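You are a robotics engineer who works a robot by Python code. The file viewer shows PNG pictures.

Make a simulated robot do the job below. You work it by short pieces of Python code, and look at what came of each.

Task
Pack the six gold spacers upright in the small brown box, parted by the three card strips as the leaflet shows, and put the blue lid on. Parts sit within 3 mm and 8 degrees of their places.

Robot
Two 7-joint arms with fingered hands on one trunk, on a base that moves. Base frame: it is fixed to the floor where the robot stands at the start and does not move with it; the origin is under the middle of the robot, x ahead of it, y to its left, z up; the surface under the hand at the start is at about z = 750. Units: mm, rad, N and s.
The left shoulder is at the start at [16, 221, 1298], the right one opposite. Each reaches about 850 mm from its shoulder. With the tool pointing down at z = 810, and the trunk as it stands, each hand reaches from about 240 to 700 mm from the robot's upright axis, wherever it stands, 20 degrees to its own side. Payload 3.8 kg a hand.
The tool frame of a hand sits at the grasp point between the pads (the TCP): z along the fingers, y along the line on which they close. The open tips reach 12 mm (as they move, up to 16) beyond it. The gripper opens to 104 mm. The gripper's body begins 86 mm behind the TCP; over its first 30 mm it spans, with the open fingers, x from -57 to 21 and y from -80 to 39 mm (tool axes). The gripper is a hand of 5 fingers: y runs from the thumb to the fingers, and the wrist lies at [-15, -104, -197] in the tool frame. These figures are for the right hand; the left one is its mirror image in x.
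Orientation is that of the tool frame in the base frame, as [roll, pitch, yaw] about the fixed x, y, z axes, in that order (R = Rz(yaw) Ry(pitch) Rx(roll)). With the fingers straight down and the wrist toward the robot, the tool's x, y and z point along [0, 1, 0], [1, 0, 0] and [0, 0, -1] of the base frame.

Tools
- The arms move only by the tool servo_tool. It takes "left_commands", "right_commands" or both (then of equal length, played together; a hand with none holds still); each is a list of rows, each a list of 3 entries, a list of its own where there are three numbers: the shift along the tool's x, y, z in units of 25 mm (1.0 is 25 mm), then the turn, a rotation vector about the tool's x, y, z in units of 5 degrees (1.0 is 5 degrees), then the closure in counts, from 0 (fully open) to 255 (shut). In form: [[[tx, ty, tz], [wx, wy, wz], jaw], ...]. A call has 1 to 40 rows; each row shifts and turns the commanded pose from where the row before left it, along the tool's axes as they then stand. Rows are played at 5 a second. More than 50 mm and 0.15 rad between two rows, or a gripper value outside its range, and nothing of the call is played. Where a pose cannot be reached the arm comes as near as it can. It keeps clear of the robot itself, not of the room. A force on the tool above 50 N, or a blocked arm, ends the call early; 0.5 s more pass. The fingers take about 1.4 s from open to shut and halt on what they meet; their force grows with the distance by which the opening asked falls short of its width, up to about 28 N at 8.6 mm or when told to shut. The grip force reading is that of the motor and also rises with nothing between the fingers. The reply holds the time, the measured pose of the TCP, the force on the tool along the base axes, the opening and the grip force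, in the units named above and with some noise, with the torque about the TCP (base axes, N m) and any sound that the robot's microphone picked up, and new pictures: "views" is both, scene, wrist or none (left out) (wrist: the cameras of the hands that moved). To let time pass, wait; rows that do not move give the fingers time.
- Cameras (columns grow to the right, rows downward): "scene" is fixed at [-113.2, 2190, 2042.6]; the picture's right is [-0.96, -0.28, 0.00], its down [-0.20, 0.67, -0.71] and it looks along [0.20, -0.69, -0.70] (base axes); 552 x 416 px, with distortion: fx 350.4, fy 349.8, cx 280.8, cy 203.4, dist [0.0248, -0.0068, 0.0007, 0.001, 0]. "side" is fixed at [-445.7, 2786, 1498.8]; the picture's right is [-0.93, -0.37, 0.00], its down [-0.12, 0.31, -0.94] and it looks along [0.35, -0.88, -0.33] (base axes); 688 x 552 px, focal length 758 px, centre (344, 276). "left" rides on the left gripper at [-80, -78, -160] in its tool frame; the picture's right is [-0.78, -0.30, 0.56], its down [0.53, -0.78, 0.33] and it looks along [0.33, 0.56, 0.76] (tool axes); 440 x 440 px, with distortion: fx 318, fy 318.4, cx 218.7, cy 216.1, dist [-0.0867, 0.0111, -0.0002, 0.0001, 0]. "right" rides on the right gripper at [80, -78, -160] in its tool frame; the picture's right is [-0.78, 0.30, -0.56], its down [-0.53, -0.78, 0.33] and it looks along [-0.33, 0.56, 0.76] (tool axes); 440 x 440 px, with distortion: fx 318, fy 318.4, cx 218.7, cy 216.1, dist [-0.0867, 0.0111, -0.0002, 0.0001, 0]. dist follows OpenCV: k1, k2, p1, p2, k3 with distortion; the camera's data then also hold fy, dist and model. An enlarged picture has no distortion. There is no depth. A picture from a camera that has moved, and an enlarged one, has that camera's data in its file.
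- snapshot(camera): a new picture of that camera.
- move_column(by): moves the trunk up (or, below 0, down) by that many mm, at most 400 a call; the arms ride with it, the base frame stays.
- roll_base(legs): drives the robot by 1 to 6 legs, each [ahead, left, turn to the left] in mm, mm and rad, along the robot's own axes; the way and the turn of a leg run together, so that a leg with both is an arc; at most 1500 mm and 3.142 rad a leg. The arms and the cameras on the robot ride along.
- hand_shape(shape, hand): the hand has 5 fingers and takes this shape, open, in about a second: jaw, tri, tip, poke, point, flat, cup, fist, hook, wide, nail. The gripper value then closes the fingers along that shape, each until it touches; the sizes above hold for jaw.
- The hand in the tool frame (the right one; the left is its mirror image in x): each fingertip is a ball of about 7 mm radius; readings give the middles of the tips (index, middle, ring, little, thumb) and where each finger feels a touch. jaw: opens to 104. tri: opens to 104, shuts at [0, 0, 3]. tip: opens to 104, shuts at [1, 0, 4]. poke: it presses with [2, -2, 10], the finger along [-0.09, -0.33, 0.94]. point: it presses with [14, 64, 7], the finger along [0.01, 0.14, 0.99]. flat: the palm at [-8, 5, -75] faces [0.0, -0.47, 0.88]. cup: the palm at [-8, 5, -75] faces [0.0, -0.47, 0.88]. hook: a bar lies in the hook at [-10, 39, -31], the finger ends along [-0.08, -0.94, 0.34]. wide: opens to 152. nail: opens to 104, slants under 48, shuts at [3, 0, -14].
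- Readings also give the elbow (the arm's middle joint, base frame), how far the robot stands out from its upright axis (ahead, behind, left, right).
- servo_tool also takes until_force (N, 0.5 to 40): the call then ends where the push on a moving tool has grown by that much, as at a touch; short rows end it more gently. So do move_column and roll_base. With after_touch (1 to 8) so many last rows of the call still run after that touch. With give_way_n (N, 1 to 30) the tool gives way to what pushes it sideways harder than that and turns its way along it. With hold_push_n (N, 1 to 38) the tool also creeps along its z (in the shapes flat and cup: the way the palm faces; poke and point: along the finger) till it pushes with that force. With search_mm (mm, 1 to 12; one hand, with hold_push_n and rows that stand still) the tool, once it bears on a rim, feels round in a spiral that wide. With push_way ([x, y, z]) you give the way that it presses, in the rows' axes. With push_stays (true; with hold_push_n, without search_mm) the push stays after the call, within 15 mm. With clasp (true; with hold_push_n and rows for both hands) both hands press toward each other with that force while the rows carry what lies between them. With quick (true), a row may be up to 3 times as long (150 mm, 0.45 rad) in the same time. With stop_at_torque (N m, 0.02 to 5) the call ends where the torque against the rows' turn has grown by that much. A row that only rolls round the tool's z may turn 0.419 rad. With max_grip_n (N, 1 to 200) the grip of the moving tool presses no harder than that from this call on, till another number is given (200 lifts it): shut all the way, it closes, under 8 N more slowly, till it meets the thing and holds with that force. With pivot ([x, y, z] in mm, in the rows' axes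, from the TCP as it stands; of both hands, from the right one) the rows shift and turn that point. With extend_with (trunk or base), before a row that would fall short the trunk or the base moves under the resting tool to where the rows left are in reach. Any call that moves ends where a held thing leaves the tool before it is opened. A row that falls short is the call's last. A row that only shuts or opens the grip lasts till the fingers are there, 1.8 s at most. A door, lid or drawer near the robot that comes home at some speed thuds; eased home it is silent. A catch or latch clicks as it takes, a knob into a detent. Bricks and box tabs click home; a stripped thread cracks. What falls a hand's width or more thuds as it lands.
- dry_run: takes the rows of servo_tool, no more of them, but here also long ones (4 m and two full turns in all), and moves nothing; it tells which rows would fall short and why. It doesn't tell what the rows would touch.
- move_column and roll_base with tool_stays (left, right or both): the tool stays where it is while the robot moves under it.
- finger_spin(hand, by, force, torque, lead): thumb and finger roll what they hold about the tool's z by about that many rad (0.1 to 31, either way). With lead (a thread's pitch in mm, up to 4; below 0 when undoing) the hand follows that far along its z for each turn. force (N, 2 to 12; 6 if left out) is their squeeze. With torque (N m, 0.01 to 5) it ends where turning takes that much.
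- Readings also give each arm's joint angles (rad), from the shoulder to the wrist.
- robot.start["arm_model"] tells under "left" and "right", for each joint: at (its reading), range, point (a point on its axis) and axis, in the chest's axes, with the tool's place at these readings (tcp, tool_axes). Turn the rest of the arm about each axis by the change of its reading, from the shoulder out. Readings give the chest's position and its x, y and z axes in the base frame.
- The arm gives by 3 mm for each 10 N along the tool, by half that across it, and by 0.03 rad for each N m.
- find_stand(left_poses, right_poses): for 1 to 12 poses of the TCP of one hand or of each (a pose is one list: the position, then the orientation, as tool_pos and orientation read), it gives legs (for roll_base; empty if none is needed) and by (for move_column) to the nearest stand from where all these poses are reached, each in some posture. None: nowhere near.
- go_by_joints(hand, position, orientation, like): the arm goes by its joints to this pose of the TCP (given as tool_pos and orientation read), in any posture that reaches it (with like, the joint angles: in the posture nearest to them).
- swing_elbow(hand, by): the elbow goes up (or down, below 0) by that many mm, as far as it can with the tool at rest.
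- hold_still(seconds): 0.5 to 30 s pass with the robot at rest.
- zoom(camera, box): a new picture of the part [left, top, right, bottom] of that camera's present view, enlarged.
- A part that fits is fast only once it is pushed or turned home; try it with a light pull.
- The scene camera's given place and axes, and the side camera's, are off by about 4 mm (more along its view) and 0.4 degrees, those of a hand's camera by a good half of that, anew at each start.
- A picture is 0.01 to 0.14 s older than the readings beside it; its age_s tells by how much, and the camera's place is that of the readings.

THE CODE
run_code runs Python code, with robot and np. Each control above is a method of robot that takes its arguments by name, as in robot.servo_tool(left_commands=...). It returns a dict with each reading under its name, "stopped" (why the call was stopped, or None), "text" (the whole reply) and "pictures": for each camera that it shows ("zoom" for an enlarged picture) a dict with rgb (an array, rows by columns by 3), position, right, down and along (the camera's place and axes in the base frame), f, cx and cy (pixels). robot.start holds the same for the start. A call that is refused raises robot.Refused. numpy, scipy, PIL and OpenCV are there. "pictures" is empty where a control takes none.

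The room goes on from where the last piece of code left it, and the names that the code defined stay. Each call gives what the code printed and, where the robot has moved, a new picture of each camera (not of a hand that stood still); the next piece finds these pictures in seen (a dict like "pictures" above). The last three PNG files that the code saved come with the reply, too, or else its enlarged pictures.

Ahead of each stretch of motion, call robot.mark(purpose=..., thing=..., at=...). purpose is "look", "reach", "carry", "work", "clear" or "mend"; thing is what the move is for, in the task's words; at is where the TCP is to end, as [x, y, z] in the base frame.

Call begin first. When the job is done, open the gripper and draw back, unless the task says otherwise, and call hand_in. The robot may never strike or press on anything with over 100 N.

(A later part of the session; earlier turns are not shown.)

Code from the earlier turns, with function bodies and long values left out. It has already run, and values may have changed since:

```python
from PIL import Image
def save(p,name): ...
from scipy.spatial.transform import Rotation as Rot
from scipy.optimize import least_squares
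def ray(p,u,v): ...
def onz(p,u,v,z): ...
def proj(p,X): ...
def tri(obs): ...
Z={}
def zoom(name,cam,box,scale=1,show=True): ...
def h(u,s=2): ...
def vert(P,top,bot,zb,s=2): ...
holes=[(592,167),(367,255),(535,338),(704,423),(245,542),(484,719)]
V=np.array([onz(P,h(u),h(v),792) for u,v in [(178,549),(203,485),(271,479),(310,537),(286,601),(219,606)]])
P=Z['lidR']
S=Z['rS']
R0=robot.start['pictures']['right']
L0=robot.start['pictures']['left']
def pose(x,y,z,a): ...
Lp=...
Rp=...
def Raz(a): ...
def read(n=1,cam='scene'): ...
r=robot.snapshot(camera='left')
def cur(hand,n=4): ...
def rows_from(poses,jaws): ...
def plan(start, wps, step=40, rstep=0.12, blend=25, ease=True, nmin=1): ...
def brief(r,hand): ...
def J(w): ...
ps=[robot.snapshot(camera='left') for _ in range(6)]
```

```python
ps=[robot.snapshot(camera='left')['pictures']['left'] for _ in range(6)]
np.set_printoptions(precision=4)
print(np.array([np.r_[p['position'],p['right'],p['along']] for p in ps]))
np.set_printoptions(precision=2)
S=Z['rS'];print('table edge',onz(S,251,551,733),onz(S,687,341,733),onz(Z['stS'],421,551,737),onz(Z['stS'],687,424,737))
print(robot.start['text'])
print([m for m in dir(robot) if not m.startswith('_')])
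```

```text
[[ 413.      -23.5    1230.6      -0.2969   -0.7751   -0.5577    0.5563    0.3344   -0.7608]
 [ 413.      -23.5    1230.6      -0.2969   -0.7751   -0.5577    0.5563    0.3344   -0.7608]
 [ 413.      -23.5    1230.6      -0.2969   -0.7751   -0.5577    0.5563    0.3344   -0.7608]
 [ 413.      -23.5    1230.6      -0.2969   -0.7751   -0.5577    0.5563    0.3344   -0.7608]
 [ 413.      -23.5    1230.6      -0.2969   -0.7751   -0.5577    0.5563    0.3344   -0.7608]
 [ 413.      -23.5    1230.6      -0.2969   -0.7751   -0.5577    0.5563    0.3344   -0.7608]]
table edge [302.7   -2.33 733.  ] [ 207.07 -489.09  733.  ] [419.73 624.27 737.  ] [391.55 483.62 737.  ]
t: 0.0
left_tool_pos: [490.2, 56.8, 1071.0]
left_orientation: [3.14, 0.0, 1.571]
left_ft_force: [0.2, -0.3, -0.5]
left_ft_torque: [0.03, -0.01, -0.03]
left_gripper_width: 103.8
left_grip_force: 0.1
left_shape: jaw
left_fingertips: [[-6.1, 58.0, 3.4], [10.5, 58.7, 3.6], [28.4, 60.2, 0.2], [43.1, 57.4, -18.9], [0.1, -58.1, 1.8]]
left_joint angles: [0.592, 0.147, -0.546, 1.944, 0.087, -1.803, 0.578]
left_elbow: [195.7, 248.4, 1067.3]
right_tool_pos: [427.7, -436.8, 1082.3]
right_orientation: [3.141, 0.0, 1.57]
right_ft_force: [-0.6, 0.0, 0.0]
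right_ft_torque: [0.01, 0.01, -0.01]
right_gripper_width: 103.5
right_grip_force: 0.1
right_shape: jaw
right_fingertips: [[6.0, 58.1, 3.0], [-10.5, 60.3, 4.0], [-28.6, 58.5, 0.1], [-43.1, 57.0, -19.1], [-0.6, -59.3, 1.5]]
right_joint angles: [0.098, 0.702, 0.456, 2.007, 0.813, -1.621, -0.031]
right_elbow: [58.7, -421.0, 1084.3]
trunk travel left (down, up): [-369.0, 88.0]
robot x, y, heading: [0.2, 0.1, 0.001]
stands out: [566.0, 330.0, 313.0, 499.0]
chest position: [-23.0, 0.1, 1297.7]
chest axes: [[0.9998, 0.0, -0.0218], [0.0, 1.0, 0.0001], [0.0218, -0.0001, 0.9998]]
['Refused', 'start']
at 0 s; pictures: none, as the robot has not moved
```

```python
LOG=[];last={}
for hd in ('left','right'): last[hd]=(np.array(robot.start[hd+'_tool_pos']),Rot.from_euler('xyz',robot.start[hd+'_orientation']))
def note(r):
    LOG.append(r)
    for hd in ('left','right'):
        if hd+'_tool_pos' in r: last[hd]=(np.array(r[hd+'_tool_pos']),Rot.from_euler('xyz',r[hd+'_orientation']))
    return r
note(robot.start)
def go(hand,wps,jaw,start=None,jaw0=None,jspan=(0,1),tail=0,views='wrist',dry=False,kw={},**pk):
    st=start if start is not None else last[hand]
    poses=plan(st,wps,**pk);n=len(poses)-1
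    if jaw0 is None: jaws=[jaw]*n
    else: jaws=[jaw0+(jaw-jaw0)*np.clip(((i+1)/n-jspan[0])/(jspan[1]-jspan[0]),0,1) for i in range(n)]
    rows=rows_from(poses,jaws)+[[[0,0,0],[0,0,0],float(jaw)]]*tail
    if dry:
        r=robot.dry_run(**{hand+'_commands':rows});print(len(rows),r['text']);return r
    k=dict(kw)
    if views: k['views']=views
    r=note(robot.servo_tool(**{hand+'_commands':rows},**k));brief(r,hand);return r
wp=[(np.array([570,470,1071.]),Raz(-11))]
go('left',wp,J(40),dry=True)
robot.mark(purpose='reach',thing='long card strip',at=[570,470,786])
r=note(robot.hand_shape(shape='tri',hand='left'));print(r['left_fingertips'],r['left_gripper_width'])
r=go('left',wp,J(40),jaw0=0,step=48);print(r['left_fingertips'])
zoom('L1','left',[150,200,330,380],2)
print(r['text'])
```

```text
13 every row is in reach
left fingertips at the last pose, as now bent (base frame): [[626.0, 454.0, 1068.0], [630.0, 470.0, 1067.0], [634.0, 487.0, 1071.0], [634.0, 502.0, 1090.0], [512.0, 482.0, 1070.0]]
[[-9.3, 58.2, 3.5], [9.1, 59.2, 3.9], [24.4, -8.1, -49.7], [37.3, -8.0, -56.1], [0.1, -58.1, 1.8]] 101.9
t 3.6 stopped None pos [569.9, 467.9, 1071.6] az -11.05 z-axis [-0.12 -0.15] F [-0.6, 0.1, 0.3] w 41.0 grip 1.1 elbow [177.1, 414.3, 1146.1]
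[[-7.6, 27.5, 3.3], [9.4, 26.1, 3.9], [25.0, -6.8, -54.4], [36.7, -8.5, -61.7], [-0.3, -30.0, 2.0]]
t: 3.6
left_tool_pos: [569.9, 467.9, 1071.6]
left_orientation: [-3.14, 0.003, 1.378]
left_ft_force: [-0.6, 0.1, 0.3]
left_ft_torque: [-0.02, 0.0, 0.05]
left_gripper_width: 41.0
left_grip_force: 1.1
left_shape: tri
left_fingertips: [[-7.6, 27.5, 3.3], [9.4, 26.1, 3.9], [25.0, -6.8, -54.4], [36.7, -8.5, -61.7], [-0.3, -30.0, 2.0]]
left_joint angles: [0.71, 0.723, 0.017, 1.262, 0.846, -1.429, -0.389]
left_elbow: [177.1, 414.3, 1146.1]
right_tool_pos: [428.0, -436.7, 1081.9]
right_orientation: [3.141, 0.0, 1.57]
right_ft_force: [0.2, -0.5, -0.2]
right_ft_torque: [0.01, 0.01, 0.0]
right_gripper_width: 103.5
right_grip_force: 0.1
right_shape: jaw
right_fingertips: [[6.0, 58.1, 3.0], [-10.5, 60.3, 4.0], [-28.6, 58.5, 0.1], [-43.1, 57.0, -19.1], [-0.6, -59.3, 1.5]]
right_joint angles: [0.098, 0.7, 0.456, 2.005, 0.812, -1.62, -0.033]
right_elbow: [61.6, -421.0, 1085.8]
left joints allow a turn about the tool's z of: [0.698, -2.269]
trunk travel left (down, up): [-369.0, 88.0]
robot x, y, heading: [0.2, 0.1, 0.001]
stands out: [636.0, 330.0, 551.0, 499.0]
chest position: [-23.0, 0.2, 1298.2]
chest axes: [[0.9998, 0.0, -0.0217], [0.0, 1.0, 0.0], [0.0217, 0.0, 0.9998]]
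at 4 s; pictures: scene, left, side, L1.png
```

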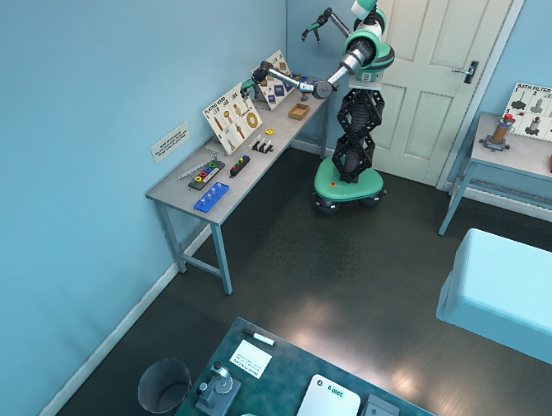

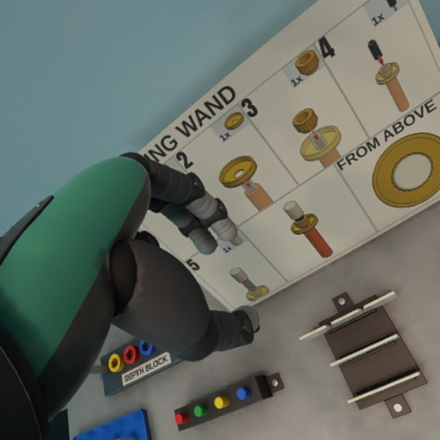

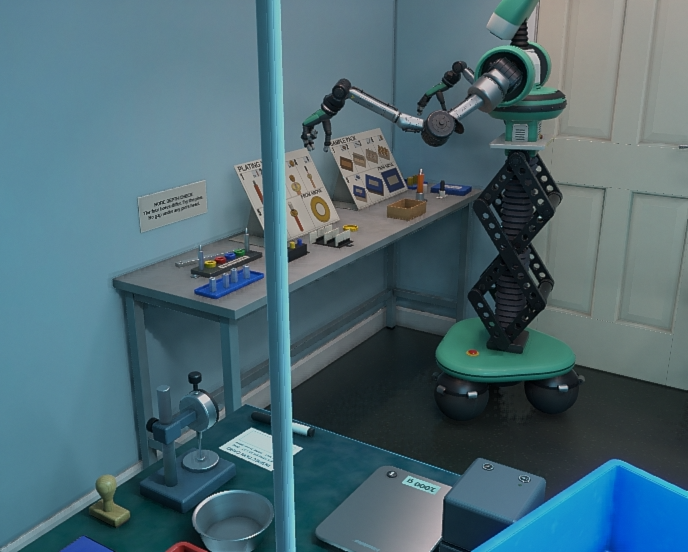

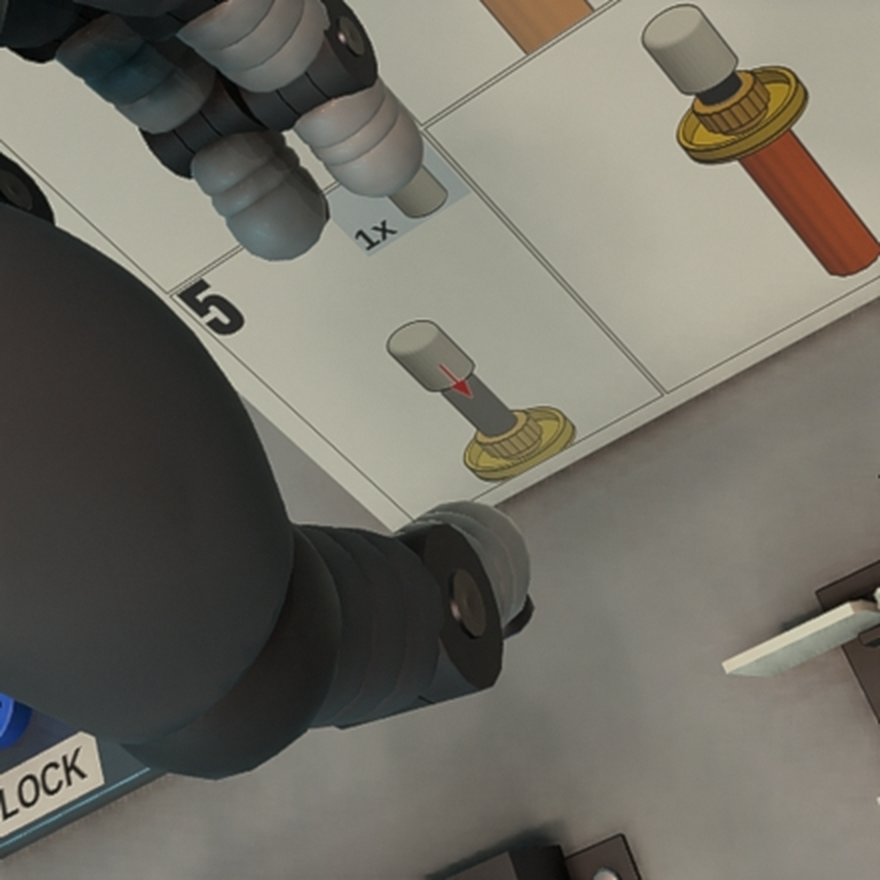

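```python
zoom('stL1','left',[290,275,440,425],2)
r=note(robot.move_column(by=-200));brief(r,'left');brief(r,'right');print(r['text'])
p=robot.snapshot(camera='left')['pictures']['left']
print(proj(p,[[583,538,790],[557,401,790],[489,531,790],[472,442,790]]))
```

```text
t 6.8 stopped None pos [569.5, 471.3, 872.3] az -10.99 z-axis [-0.01  0.12] F [-0.1, -0.4, 0.1] w 38.9 grip 0.1 elbow [180.1, 439.8, 925.5]
t 6.8 stopped None pos [428.1, -435.9, 884.4] az -0.05 z-axis [ 0.09 -0.  ] F [0.4, -0.2, 0.0] w 103.5 grip 0.1 elbow [61.4, -429.2, 881.0]
t: 6.8
left_tool_pos: [569.5, 471.3, 872.3]
left_orientation: [-3.141, -0.002, 1.379]
left_ft_force: [-0.1, -0.4, 0.1]
left_ft_torque: [0.05, 0.03, 0.0]
left_gripper_width: 38.9
left_grip_force: 0.1
left_shape: tri
left_fingertips: [[-8.7, 27.2, 3.2], [8.8, 26.3, 3.8], [25.0, -6.8, -54.4], [36.9, -7.9, -62.1], [-0.1, -28.0, 3.3]]
left_joint angles: [0.668, 0.843, 0.136, 1.522, 0.97, -1.475, -0.295]
left_elbow: [180.1, 439.8, 925.5]
right_tool_pos: [428.1, -435.9, 884.4]
right_orientation: [3.14, 0.0, 1.57]
right_ft_force: [0.4, -0.2, 0.0]
right_ft_torque: [0.0, 0.0, 0.01]
right_gripper_width: 103.5
right_grip_force: 0.1
right_shape: jaw
right_fingertips: [[6.0, 58.1, 3.0], [-10.5, 60.3, 4.0], [-28.6, 58.5, 0.1], [-43.1, 57.0, -19.1], [-0.6, -59.3, 1.5]]
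right_joint angles: [0.061, 0.74, 0.658, 2.176, 0.948, -1.634, 0.012]
right_elbow: [61.4, -429.2, 881.0]
trunk travel left (down, up): [-169.0, 288.0]
robot x, y, heading: [0.1, 0.1, 0.001]
stands out: [635.0, 330.0, 550.0, 499.0]
chest position: [31.7, 0.1, 1093.0]
chest axes: [[0.9771, 0.0, -0.2127], [0.0, 1.0, 0.0], [0.2127, 0.0, 0.9771]]
[[213.59 328.17]
 [358.74 248.1 ]
 [276.77 433.43]
 [397.56 387.85]]
at 7 s; pictures: scene, right, left, side, stL1.png
```

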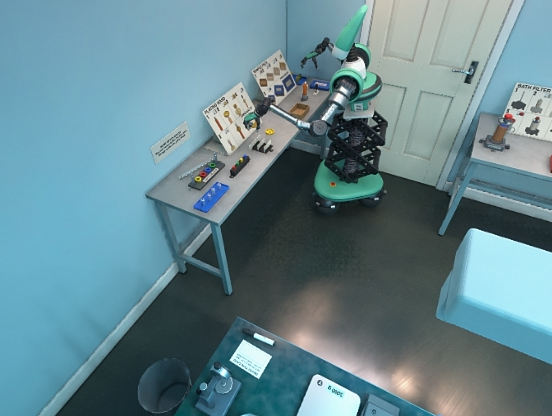

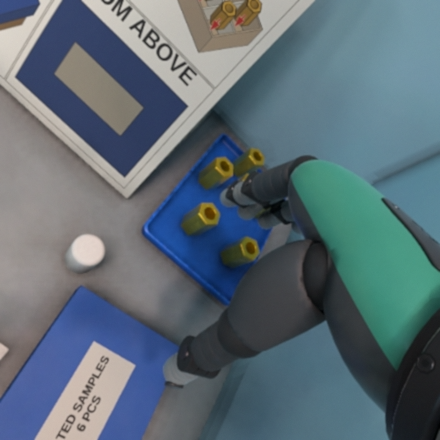

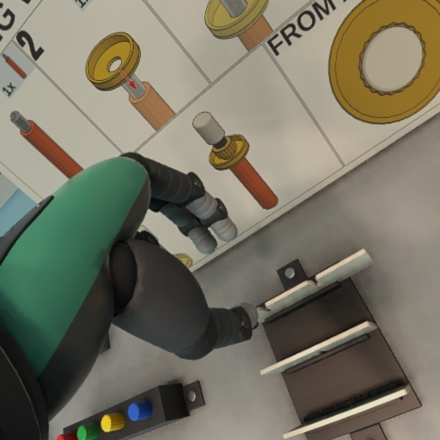

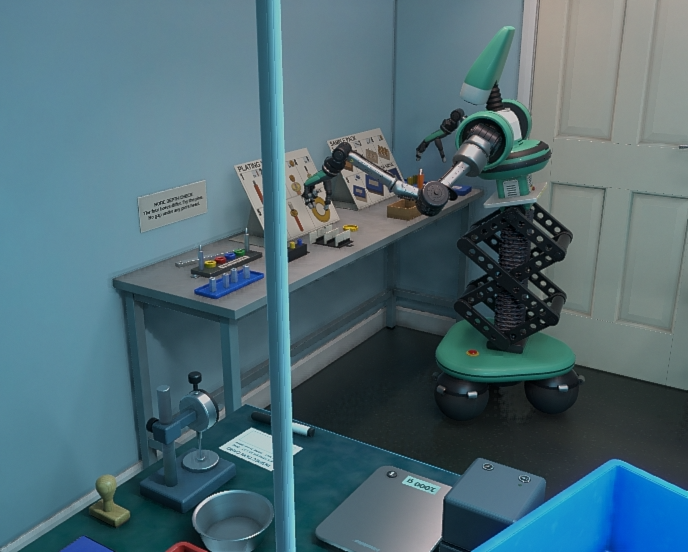

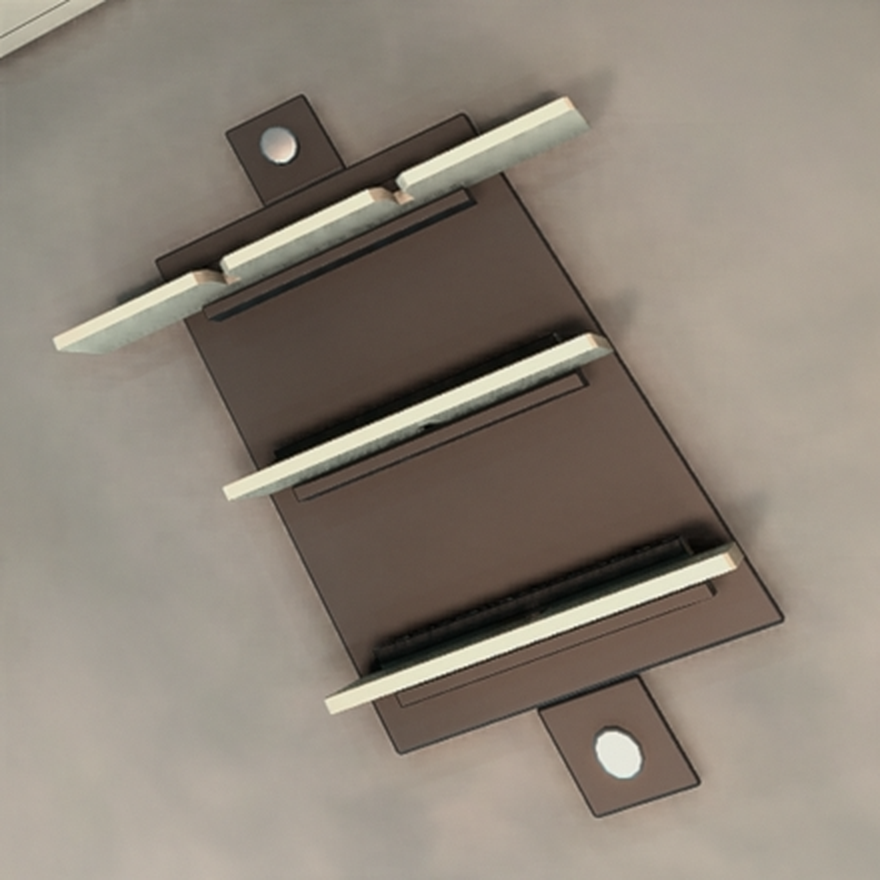

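```python
zoom('stL2','left',[240,235,440,435],2)
zoom('stL2b','left',[250,240,380,370],2)
zoom('fL2','left',[180,205,300,345],2)
zoom('spR2','right',[140,125,290,275],2,show=False)
zoom('lidR2','right',[0,230,210,440],2,show=False)
# nominal mounts from the readings
for hd in ('left','right'):
    for r in LOG:
        if hd in r['pictures']:
            p=r['pictures'][hd];R=Rot.from_euler('xyz',r[hd+'_orientation'])
            print(hd,R.inv().apply(p['position']-np.array(r[hd+'_tool_pos'])),np.round(R.inv().apply(p['right']),4).tolist(),np.round(R.inv().apply(p['along']),4).tolist())
print(Z['stL2']['position'],seen['left']['position'])
```

```text
left [ -80.28  -76.96 -159.72] [-0.775, -0.2979, 0.5572] [0.3343, 0.5552, 0.7617]
left [ -79.97  -76.03 -159.34] [-0.7747, -0.296, 0.5589] [0.336, 0.556, 0.7603]
right [  79.84  -77.27 -160.55] [-0.7757, 0.2975, -0.5565] [-0.333, 0.5561, 0.7615]
[ 477.7  406.8 1031.5] [ 477.7  406.8 1031.5]
at 7 s; pictures: stL2.png, stL2b.png, fL2.png
```

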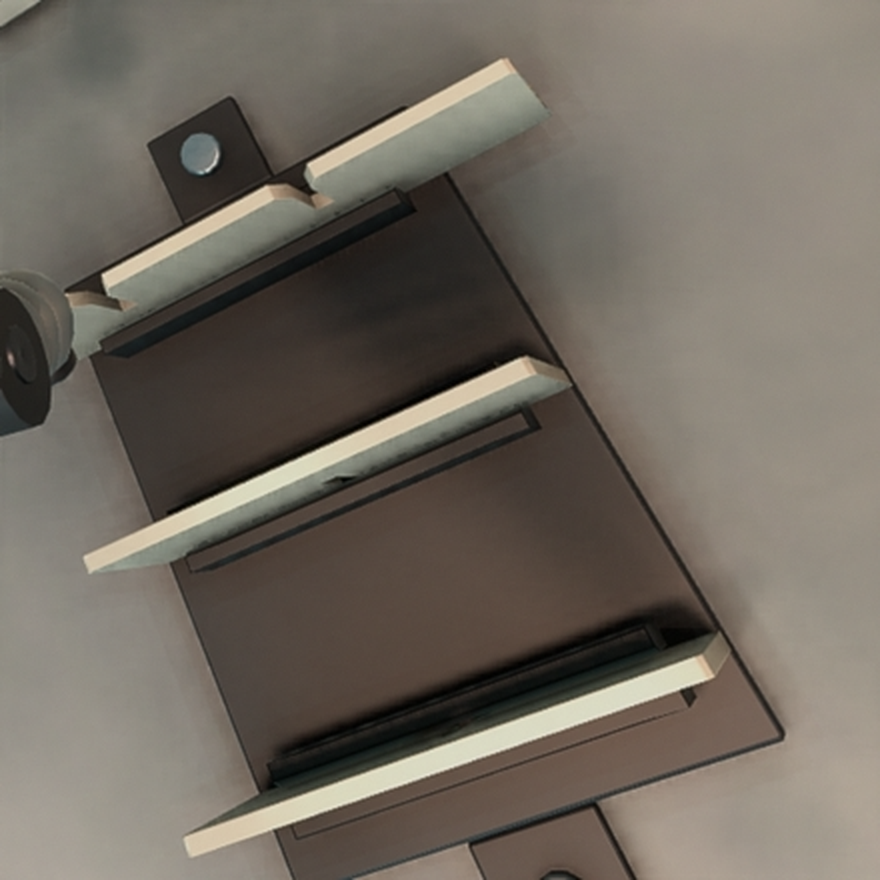

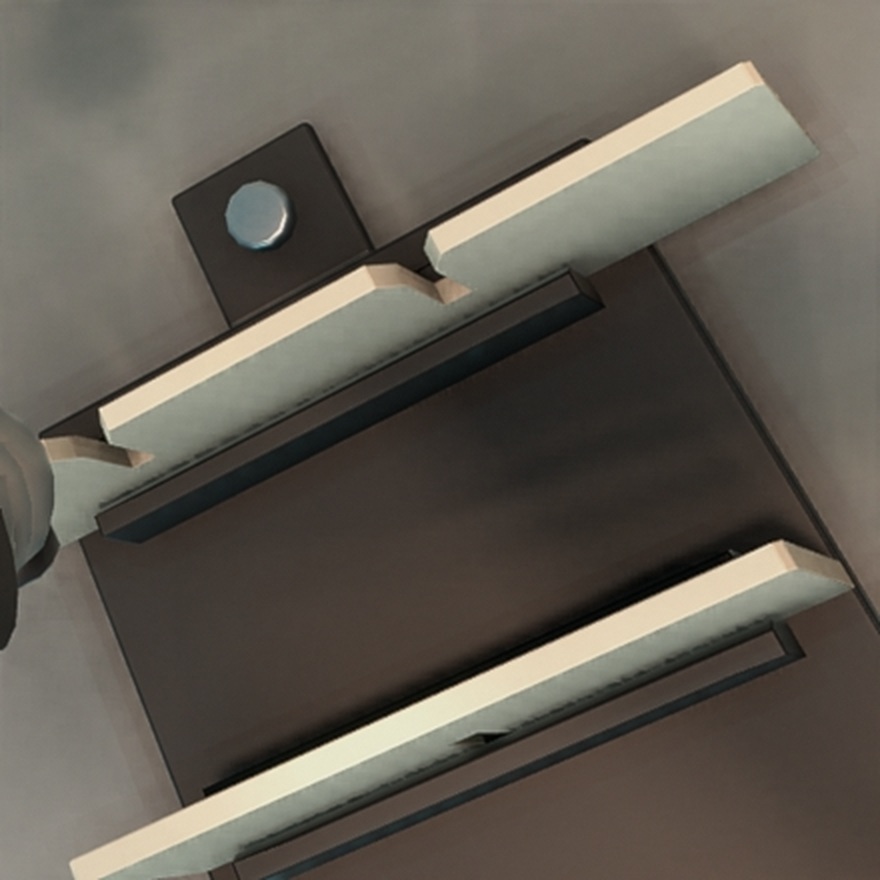

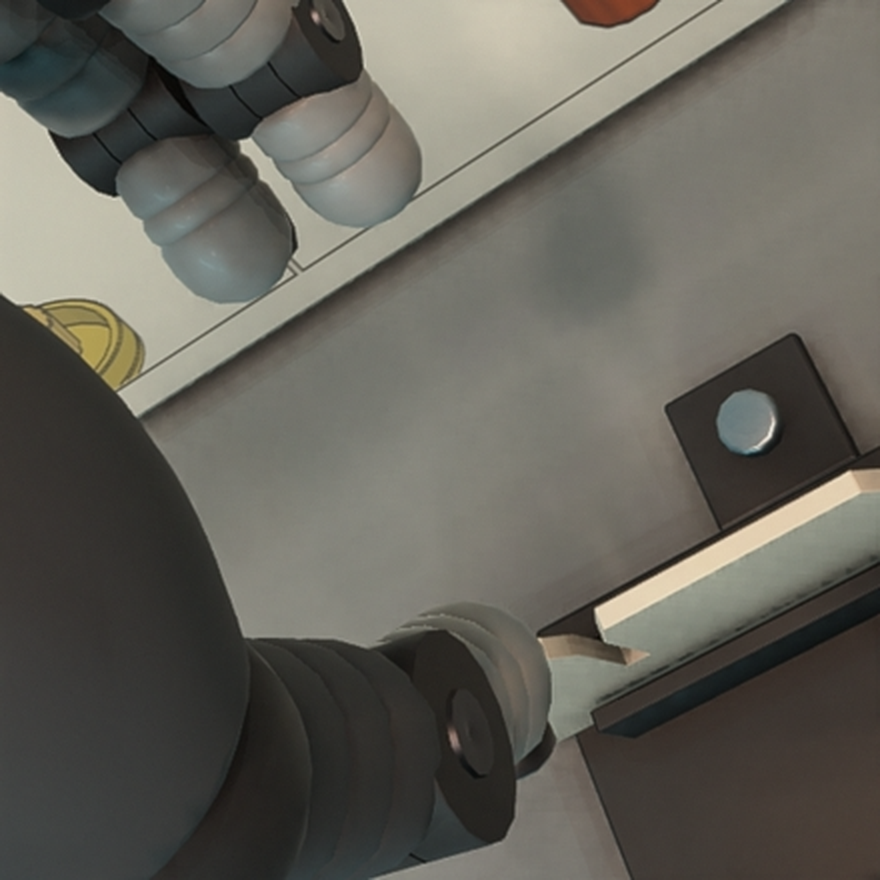

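```python
from PIL import ImageDraw
# nominal mount (tool axes)
MR={'left':np.array([[-0.7754,-0.2972,0.5571],[0.5358,-0.7763,0.3321],[0.3338,0.5560,0.7612]]).T}
U,_,Vt=np.linalg.svd(MR['left']);MR['left']=U@Vt
Mx=np.diag([-1,1,1.]);MR['right']=Mx@MR['left']@Mx
MT={'left':np.array([-80,-77.5,-160.]),'right':np.array([80,-77.5,-160.])}
def camR(p): 
    U,_,Vt=np.linalg.svd(np.stack([p['right'],p['down'],p['along']],1));return U@Vt
def toolpose(p,hd):
    R=camR(p)@MR[hd].T;return p['position']-R@MT[hd],Rot.from_matrix(R)
CAL={'left':np.zeros(6),'right':np.zeros(6)}
def corr(p,hd,c=None,e=None):
    c=CAL[hd] if c is None else c
    T,R=toolpose(p,hd)
    if e is not None: T=T+e[:3];R=Rot.from_rotvec(np.radians(e[3:]))*R
    Rc=(R*Rot.from_rotvec(np.radians(c[3:]))).as_matrix()@MR[hd]
    q=dict(p);q['position']=T+R.apply(MT[hd]+c[:3]);q['right'],q['down'],q['along']=Rc.T
    return q
def overlay(p,name,segs=[],pts=[],circles=[],scale=2,col=(255,0,0)):
    im=Image.fromarray(p['rgb']);im=im.resize((im.width*scale,im.height*scale),Image.LANCZOS);d=ImageDraw.Draw(im)
    f=lambda X:(proj(p,X)+0.5)*scale-0.5
    for a,b in segs:
        q=f(np.linspace(a,b,8));d.line([tuple(x) for x in q],fill=col,width=1)
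    for X in pts:
        u,v=f(X)[0];d.line([(u-5,v),(u+5,v)],fill=(0,255,0));d.line([(u,v-5),(u,v+5)],fill=(0,255,0))
    for X,rad in circles:
        w=X-p['position'];D=np.linalg.norm(w);w/=D;a=np.cross(w,[0,0,1.]);a/=np.linalg.norm(a);b=np.cross(w,a)
        t=np.linspace(0,2*np.pi,50)[:,None];q=f(X+rad*(np.cos(t)*a+np.sin(t)*b));d.line([tuple(x) for x in q],fill=(0,255,255))
    im.save(name+'.png')
OB={'b1':dict(stL=(468,116),stL1=(279,145),stL2=(199,153),stL2b=(257,215)),
'b2':dict(stL=(481,815),stL1=(618,753)),
'lR':dict(stL=(563,190),stL1=(567,104),stL2=(506,67),stL2b=(748,74)),
'lL':dict(stL=(162,288),stL1=(57,345)),
's1L':dict(stL=(219,488),stL1=(227,493),stL2=(87,564)),
's1R':dict(stL=(490,437),stL1=(591,342),stL2=(526,366),stL2b=(784,556)),
's2L':dict(stL=(214,719),stL1=(329,706),stL2=(188,846)),
's2R':dict(stL=(495,683),stL1=(729,561),stL2=(701,669)),
't1':dict(stL=(444,83),stL1=(226,133),stL2=(149,146),stL2b=(173,201)),
'pc':dict(stL=(630,729),stL1=(783,619),stL2=(783,736))}
for k,o in OB.items(): print(k,tri([(Z[n],h(u),h(v)) for n,(u,v) in o.items()]))
T,R=toolpose(Z['fL2'],'left');print(T,R.as_euler('xyz'))
tips=np.array([[-8.7,27.0,3.3],[8.9,26.3,3.8],[-0.1,-28.0,3.0]])
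overlay(Z['fL2'],'o1',circles=[(T+R.apply(t),7) for t in tips],pts=[T+R.apply(t) for t in tips])
```

```text
b1 (array([593.09, 460.7 , 756.22]), [2.59, 0.46, 1.33, 1.68])
b2 (array([453.1 , 487.54, 757.35]), [0.78, 0.78])
lR (array([553.96, 399.65, 791.75]), [2.39, 0.31, 1.4, 1.29])
lL (array([580.23, 531.71, 794.52]), [1.09, 1.09])
s1L (array([530.81, 517.04, 794.44]), [1.8, 0.31, 2.02])
s1R (array([513.73, 430.85, 793.52]), [2.3, 0.44, 1.23, 1.46])
s2L (array([486.77, 525.13, 794.81]), [1.62, 0.57, 1.87])
s2R (array([470.14, 439.3 , 794.02]), [1.7, 0.1, 1.79])
t1 (array([604.51, 470.23, 752.89]), [3.15, 0.6, 1.99, 1.7])
pc (array([456.19, 441.33, 756.18]), [1.69, 0.4, 1.74])
[568.7  470.62 871.34] [-3.14  0.    1.38]
at 7 s; pictures: o1.png
```

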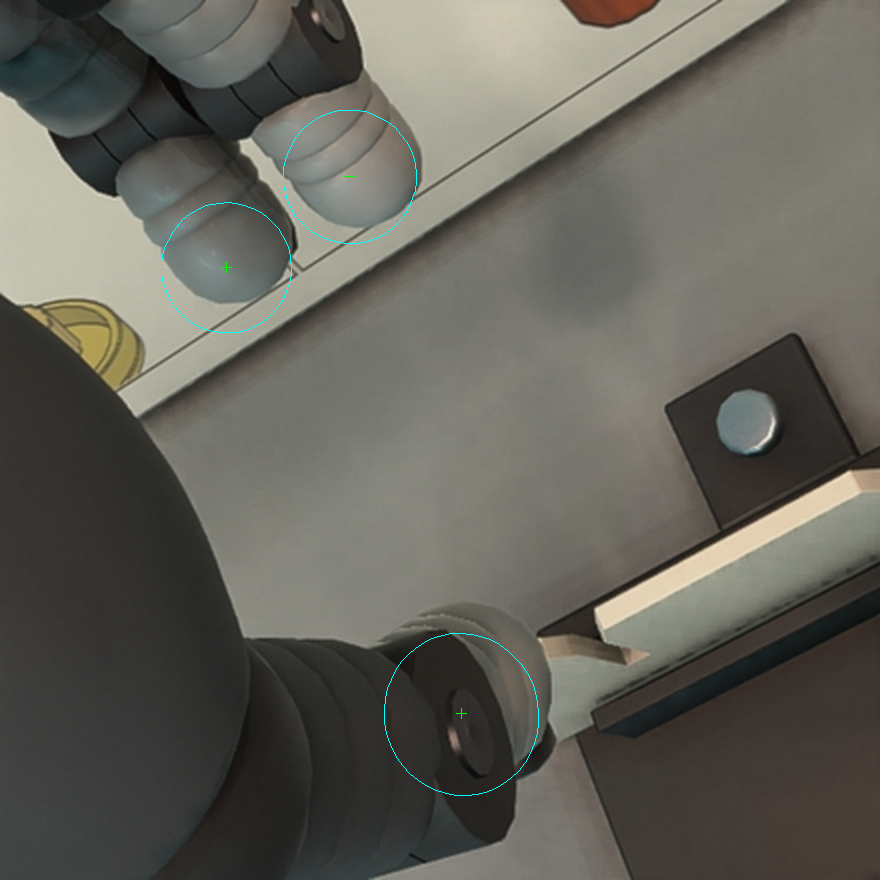

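```python
def BA(hd,OB,grp,tipobs,extra=None,sp=0.3,sr=0.05,verbose=True):
    keys=list(OB);G=sorted(set(grp.values()))
    X0=[tri([(Z[n],h(u),h(v)) for n,(u,v) in OB[k].items()])[0] for k in keys]
    x0=np.r_[CAL[hd],np.zeros(6*len(G)),np.ravel(X0)]
    def res(x):
        c=x[:6];E=dict(zip(G,x[6:6+6*len(G)].reshape(-1,6)));X=dict(zip(keys,x[6+6*len(G):].reshape(-1,3)))
        out=list(c[:3]/2.0)+list(c[3:]/0.25)
        for g in G: out+=list(E[g][:3]/sp)+list(E[g][3:]/sr)
        Pn={n:corr(Z[n],hd,c,E[g]) for n,g in grp.items()}
        for k in keys:
            for n,(u,v) in OB[k].items(): out+=list((proj(Pn[n],X[k])[0]-[h(u),h(v)])/0.7)
        for n,t,(u,v),s in tipobs:
            T,R=toolpose(Z[n],hd);out+=list((proj(corr(Z[n],hd,c),T+R.apply(t))[0]-[h(u),h(v)])/s)
        if extra: out+=extra(X)
        return np.array(out)
    s=least_squares(res,x0);x=s.x;sd=np.sqrt(np.diag(np.linalg.inv(s.jac.T@s.jac)))
    X=dict(zip(keys,x[6+6*len(G):].reshape(-1,3)))
    if verbose:
        print('chi2',2*s.cost,'n',len(s.fun)-len(x));print('cal',x[:6],'sd',sd[:6]);print(x[6:6+6*len(G)].reshape(-1,6))
        for k in keys: print(k,X[k])
    return x[:6],X,dict(zip(G,x[6:6+6*len(G)].reshape(-1,6)))
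grp=dict(stL=0,stL1=1,stL2=2,stL2b=2)
tipobs=[('fL2',tips[0],(358,163),3),('fL2',tips[1],(229,237),3),('fL2',tips[2],(473,682),4)]
def ex(X):
    zs=np.array([X[k][2] for k in ['lR','lL','s1L','s1R','s2L','s2R']]);return list((zs-zs.mean())/0.15)
c,X,E=BA('left',OB,grp,[],ex)
c,X,E=BA('left',OB,grp,tipobs,ex)
for a,b in [('lL','lR'),('s1L','s1R'),('s2L','s2R')]:
    d=X[a]-X[b];print((X[a]+X[b])/2,np.linalg.norm(d),np.degrees(np.arctan2(d[1],d[0])))
```

```text
chi2 23.891469683120818 n 40
cal [ 0.43 -0.16 -0.    0.37 -0.18 -0.26] sd [1.96 1.96 2.   0.12 0.08 0.09]
[[-0.05 -0.01 -0.07 -0.03  0.01  0.01]
 [-0.11  0.16  0.03  0.02  0.02  0.01]
 [ 0.16 -0.15  0.04  0.   -0.03 -0.01]]
b1 [590.07 461.2  753.58]
b2 [448.12 488.04 753.54]
lR [551.35 399.77 790.09]
lL [576.01 533.11 790.15]
s1L [527.46 518.49 790.19]
s1R [511.05 431.14 790.2 ]
s2L [483.02 526.81 790.18]
s2R [466.57 439.79 790.18]
t1 [601.42 470.8  750.19]
pc [452.23 441.56 752.34]
chi2 29.610351783447513 n 46
cal [ 1.63 -0.68 -1.03  0.37 -0.17 -0.24] sd [0.81 0.84 1.4  0.11 0.07 0.08]
[[-0.04 -0.01 -0.07 -0.03  0.01  0.01]
 [-0.12  0.15  0.03  0.02  0.02  0.01]
 [ 0.16 -0.14  0.04  0.   -0.02 -0.01]]
b1 [589.83 462.49 754.56]
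b2 [447.86 489.4  754.53]
lR [551.06 401.06 791.08]
lL [575.8  534.41 791.14]
s1L [527.23 519.82 791.18]
s1R [510.77 432.46 791.19]
s2L [482.79 528.16 791.17]
s2R [466.29 441.13 791.17]
t1 [601.19 472.09 751.16]
pc [451.95 442.91 753.31]
[563.43 467.74 791.11] 135.62961834046072 79.49168647840388
[519.   476.14 791.19] 88.89746931396743 79.33407917660806
[474.54 484.64 791.17] 88.57754140017917 79.26559819230025
at 7 s; pictures: none, as the robot has not moved
```

```python
CAL['left']=c.copy();XS=X
def now(hd):
    p=robot.snapshot(camera=hd)['pictures'][hd];last[hd]=toolpose(p,hd);return last[hd]
def show(hd):
    T,R=now(hd);M=R.as_matrix();print(hd,'now',T,'az %.2f'%np.degrees(np.arctan2(M[1,1],M[0,1])),'zaxis',np.degrees(M[:2,2]))
show('left')
robot.mark(purpose='reach',thing='long card strip',at=[563.4,467.7,785.5])
r=go('left',[(np.array([563.6,467.8,815]),Raz(-10.6)),(np.array([563.4,467.7,785.5]),Raz(-10.6))],J(18),jaw0=J(40),jspan=(0,0.6),step=22,tail=1)
print(r['left_fingertips']);show('left')
zoom('g1','left',[180,200,340,350],2)
zoom('g1S','side',[295,185,375,255])
```

```text
left now [568.7  470.62 871.34] az -10.92 zaxis [-0.09 -0.02]
t 8.7 stopped None pos [565.5, 469.0, 785.5] az -10.99 z-axis [-0.13  0.08] F [0.5, 0.4, 0.0] w 17.1 grip 0.0 elbow [153.9, 429.4, 897.3]
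[[-8.8, 15.9, 4.4], [9.5, 15.6, 3.5], [25.0, -6.8, -54.4], [36.9, -7.9, -62.1], [0.3, -17.2, 3.3]]
left now [564.74 468.62 783.59] az -10.94 zaxis [-0.19 -0.  ]
at 9 s; pictures: scene, left, side, g1.png, g1S.png
```

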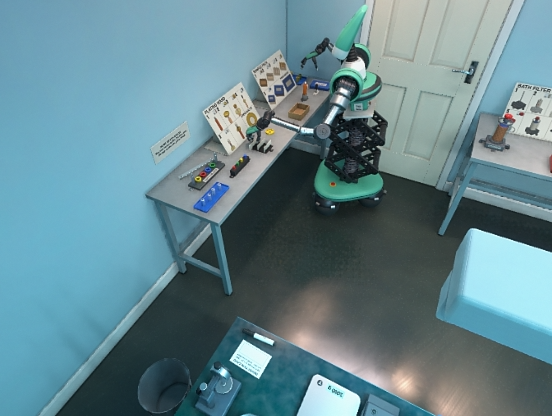

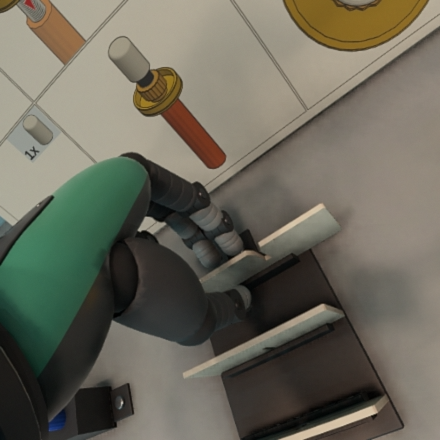

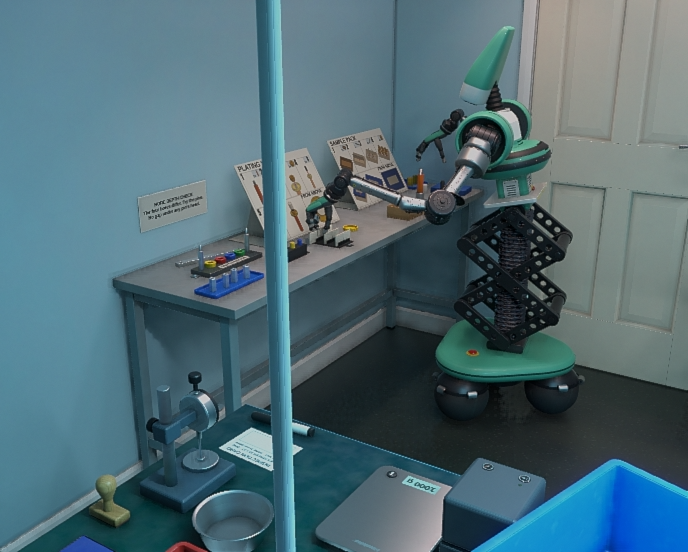

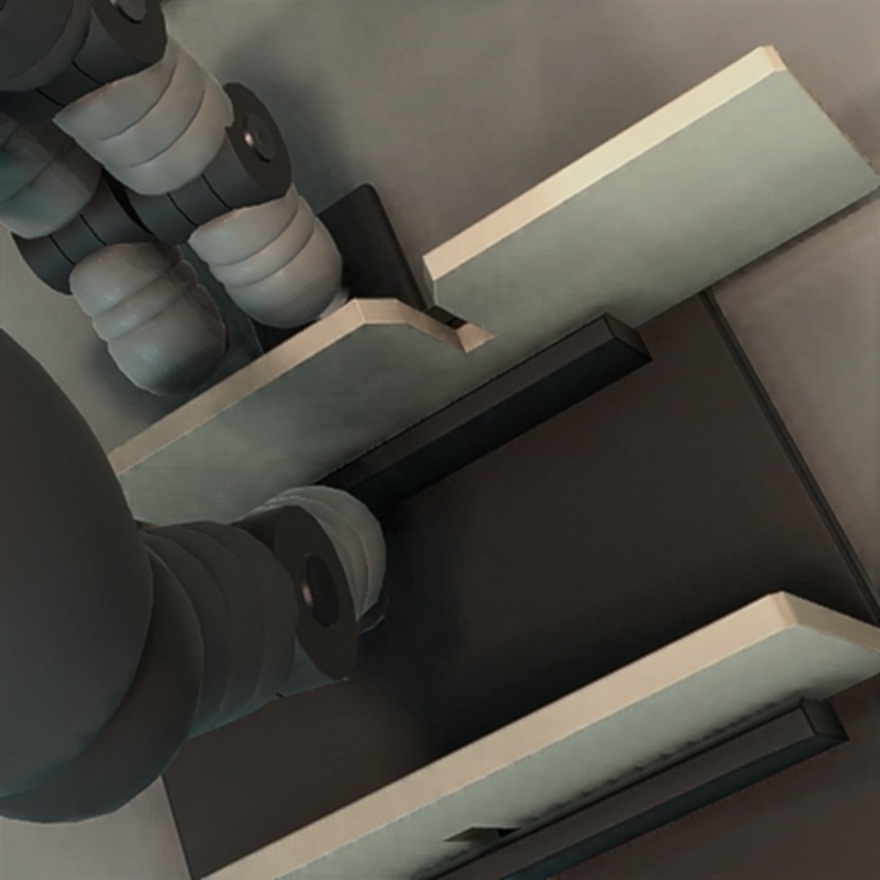

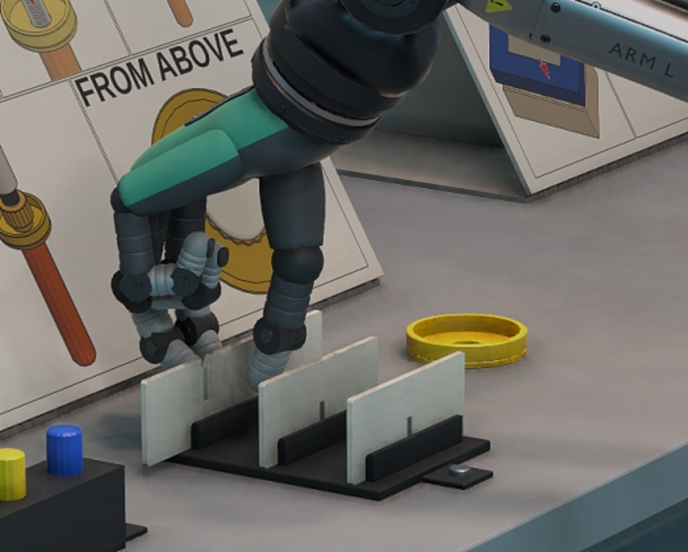

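```python
OB['lR']['g1']=(771,59);OB['s1R']['g1']=(785,611);grp['g1']=3
tips2=np.array([[-8.8,15.9,4.0],[9.2,15.6,3.7],[0.1,-17.0,3.2]])
tipobs+= [('g1',tips2[0],(288,271),3),('g1',tips2[1],(166,337),3),('g1',tips2[2],(322,550),4)]
c,X,E=BA('left',OB,grp,tipobs,ex)
CAL['left']=c.copy();XS=X
T,R=now('left')
print('strip in tool',R.inv().apply(X['lL']-T),R.inv().apply(X['lR']-T),R.inv().apply((X['lR']+X['lL'])/2-T))
overlay(corr(Z['g1'],'left'),'o1',circles=[(T+R.apply(t),6.8) for t in tips2],segs=[(X['lL'],X['lR']),(X['s1L'],X['s1R'])])
for r in LOG[1:]:
    if 'left' in r['pictures']:
        T_,R_=toolpose(r['pictures']['left'],'left');print(np.array(r['left_tool_pos'])-T_,np.degrees((R_.inv()*Rot.from_euler('xyz',r['left_orientation'])).as_rotvec()))
```

```text
chi2 35.212303245938934 n 56
cal [ 1.46 -0.95 -0.93  0.31 -0.12 -0.24] sd [0.74 0.76 1.33 0.09 0.06 0.08]
[[-0.04  0.01 -0.1  -0.04  0.02  0.01]
 [-0.12  0.16  0.05  0.02  0.02  0.01]
 [ 0.39 -0.    0.18  0.01 -0.03 -0.01]
 [-0.22 -0.17 -0.13  0.   -0.   -0.  ]]
b1 [590.04 462.64 755.02]
b2 [448.16 489.53 754.9 ]
lR [551.26 401.24 791.51]
lL [576.   534.54 791.58]
s1L [527.43 519.9  791.62]
s1R [510.98 432.61 791.61]
s2L [483.03 528.2  791.6 ]
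s2R [466.55 441.25 791.59]
t1 [601.4  472.24 751.64]
pc [452.26 443.08 753.62]
strip in tool [66.86 -1.48 -8.03] [-68.72  -0.46  -7.87] [-0.93 -0.97 -7.95]
[-1.51 -0.16  0.46] [ 0.03 -0.12  0.07]
[0.76 0.38 1.91] [-0.04  0.1   0.04]
at 9 s; pictures: o1.png
```

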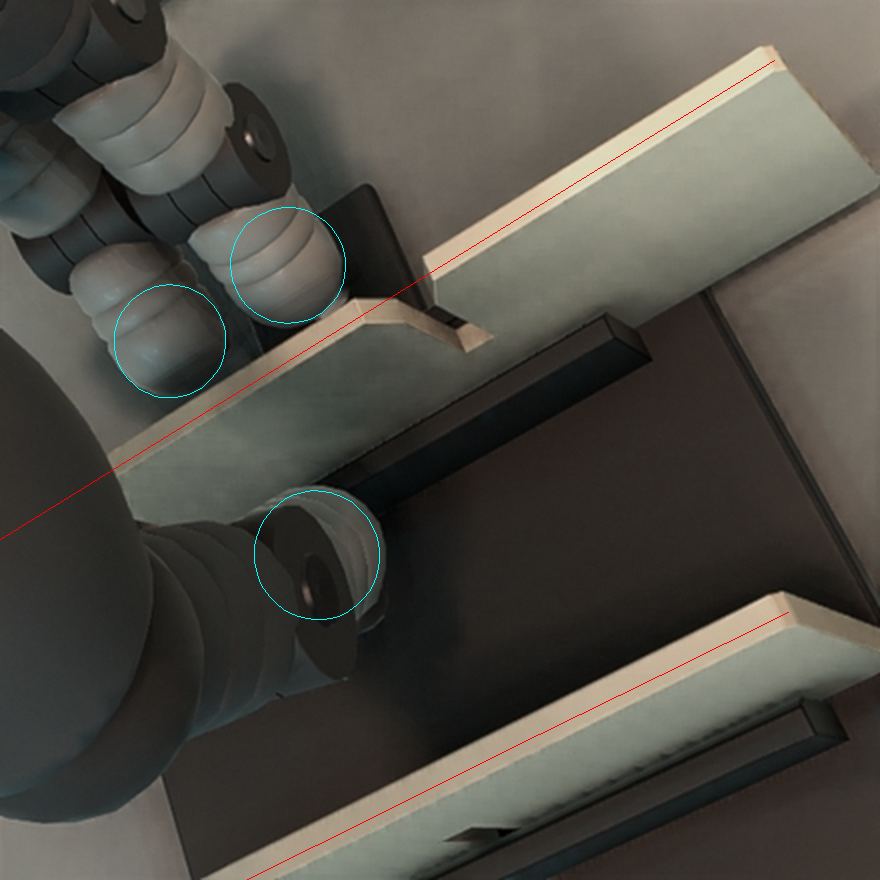

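```python
Z0=[[0,0,0],[0,0,0]]
r=note(robot.servo_tool(left_commands=[Z0+[J(10)],Z0+[J(4)],Z0+[255],Z0+[255]],max_grip_n=10,views='none'));brief(r,'left');print(r['text'])
show('left')
zoom('g2','left',[180,200,340,350],2)
zoom('g2S','side',[300,205,360,250])
```

```text
t 11.1 stopped None pos [565.6, 469.1, 785.6] az -10.99 z-axis [-0.13  0.08] F [0.0, -0.2, 0.2] w 8.4 grip 10.3 elbow [153.9, 429.4, 897.3]
t: 11.1
left_tool_pos: [565.6, 469.1, 785.6]
left_orientation: [-3.139, -0.001, 1.379]
left_ft_force: [0.0, -0.2, 0.2]
left_mean force: [-0.26, 0.04, -0.14]
left_ft_torque: [0.0, -0.03, 0.01]
left_gripper_width: 8.4
left_grip_force: 10.3
left_shape: tri
left_fingertips: [[-7.7, 8.3, 3.0], [9.1, 9.3, 3.1], [24.7, -4.4, -65.5], [37.4, -5.5, -69.9], [-1.1, -4.9, 0.9]]
left_touch: [[-8.1, 3.1, 2.1], [9.8, 2.6, 1.4], -, -, [-1.1, 1.4, 0.3]]
left_joint angles: [0.501, 0.773, 0.157, 1.494, 0.939, -1.304, -0.361]
left_elbow: [153.9, 429.4, 897.3]
right_tool_pos: [427.2, -436.2, 882.7]
right_orientation: [-3.14, 0.0, 1.57]
right_ft_force: [0.2, -0.2, -0.2]
right_mean force: [0.16, -0.01, -0.15]
right_ft_torque: [0.01, -0.02, 0.0]
right_gripper_width: 103.5
right_grip_force: 0.1
right_shape: jaw
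right_fingertips: [[6.0, 58.1, 3.0], [-10.5, 60.3, 4.0], [-28.6, 58.5, 0.1], [-43.1, 57.0, -19.1], [-0.6, -59.3, 1.5]]
right_joint angles: [0.059, 0.738, 0.658, 2.176, 0.946, -1.632, 0.01]
right_elbow: [63.4, -432.1, 879.3]
left joints allow a turn about the tool's z of: [1.222, -2.793]
trunk travel left (down, up): [-169.0, 288.0]
robot x, y, heading: [0.2, 0.1, 0.001]
stands out: [618.0, 330.0, 550.0, 499.0]
chest position: [32.3, -1.0, 1095.4]
chest axes: [[0.9769, 0.0, -0.2135], [0.0, 1.0, 0.0], [0.2135, 0.0, 0.9769]]
left now [564.76 468.62 783.8 ] az -10.95 zaxis [-0.19 -0.  ]
at 11 s; pictures: scene, left, side, g2.png, g2S.png
```

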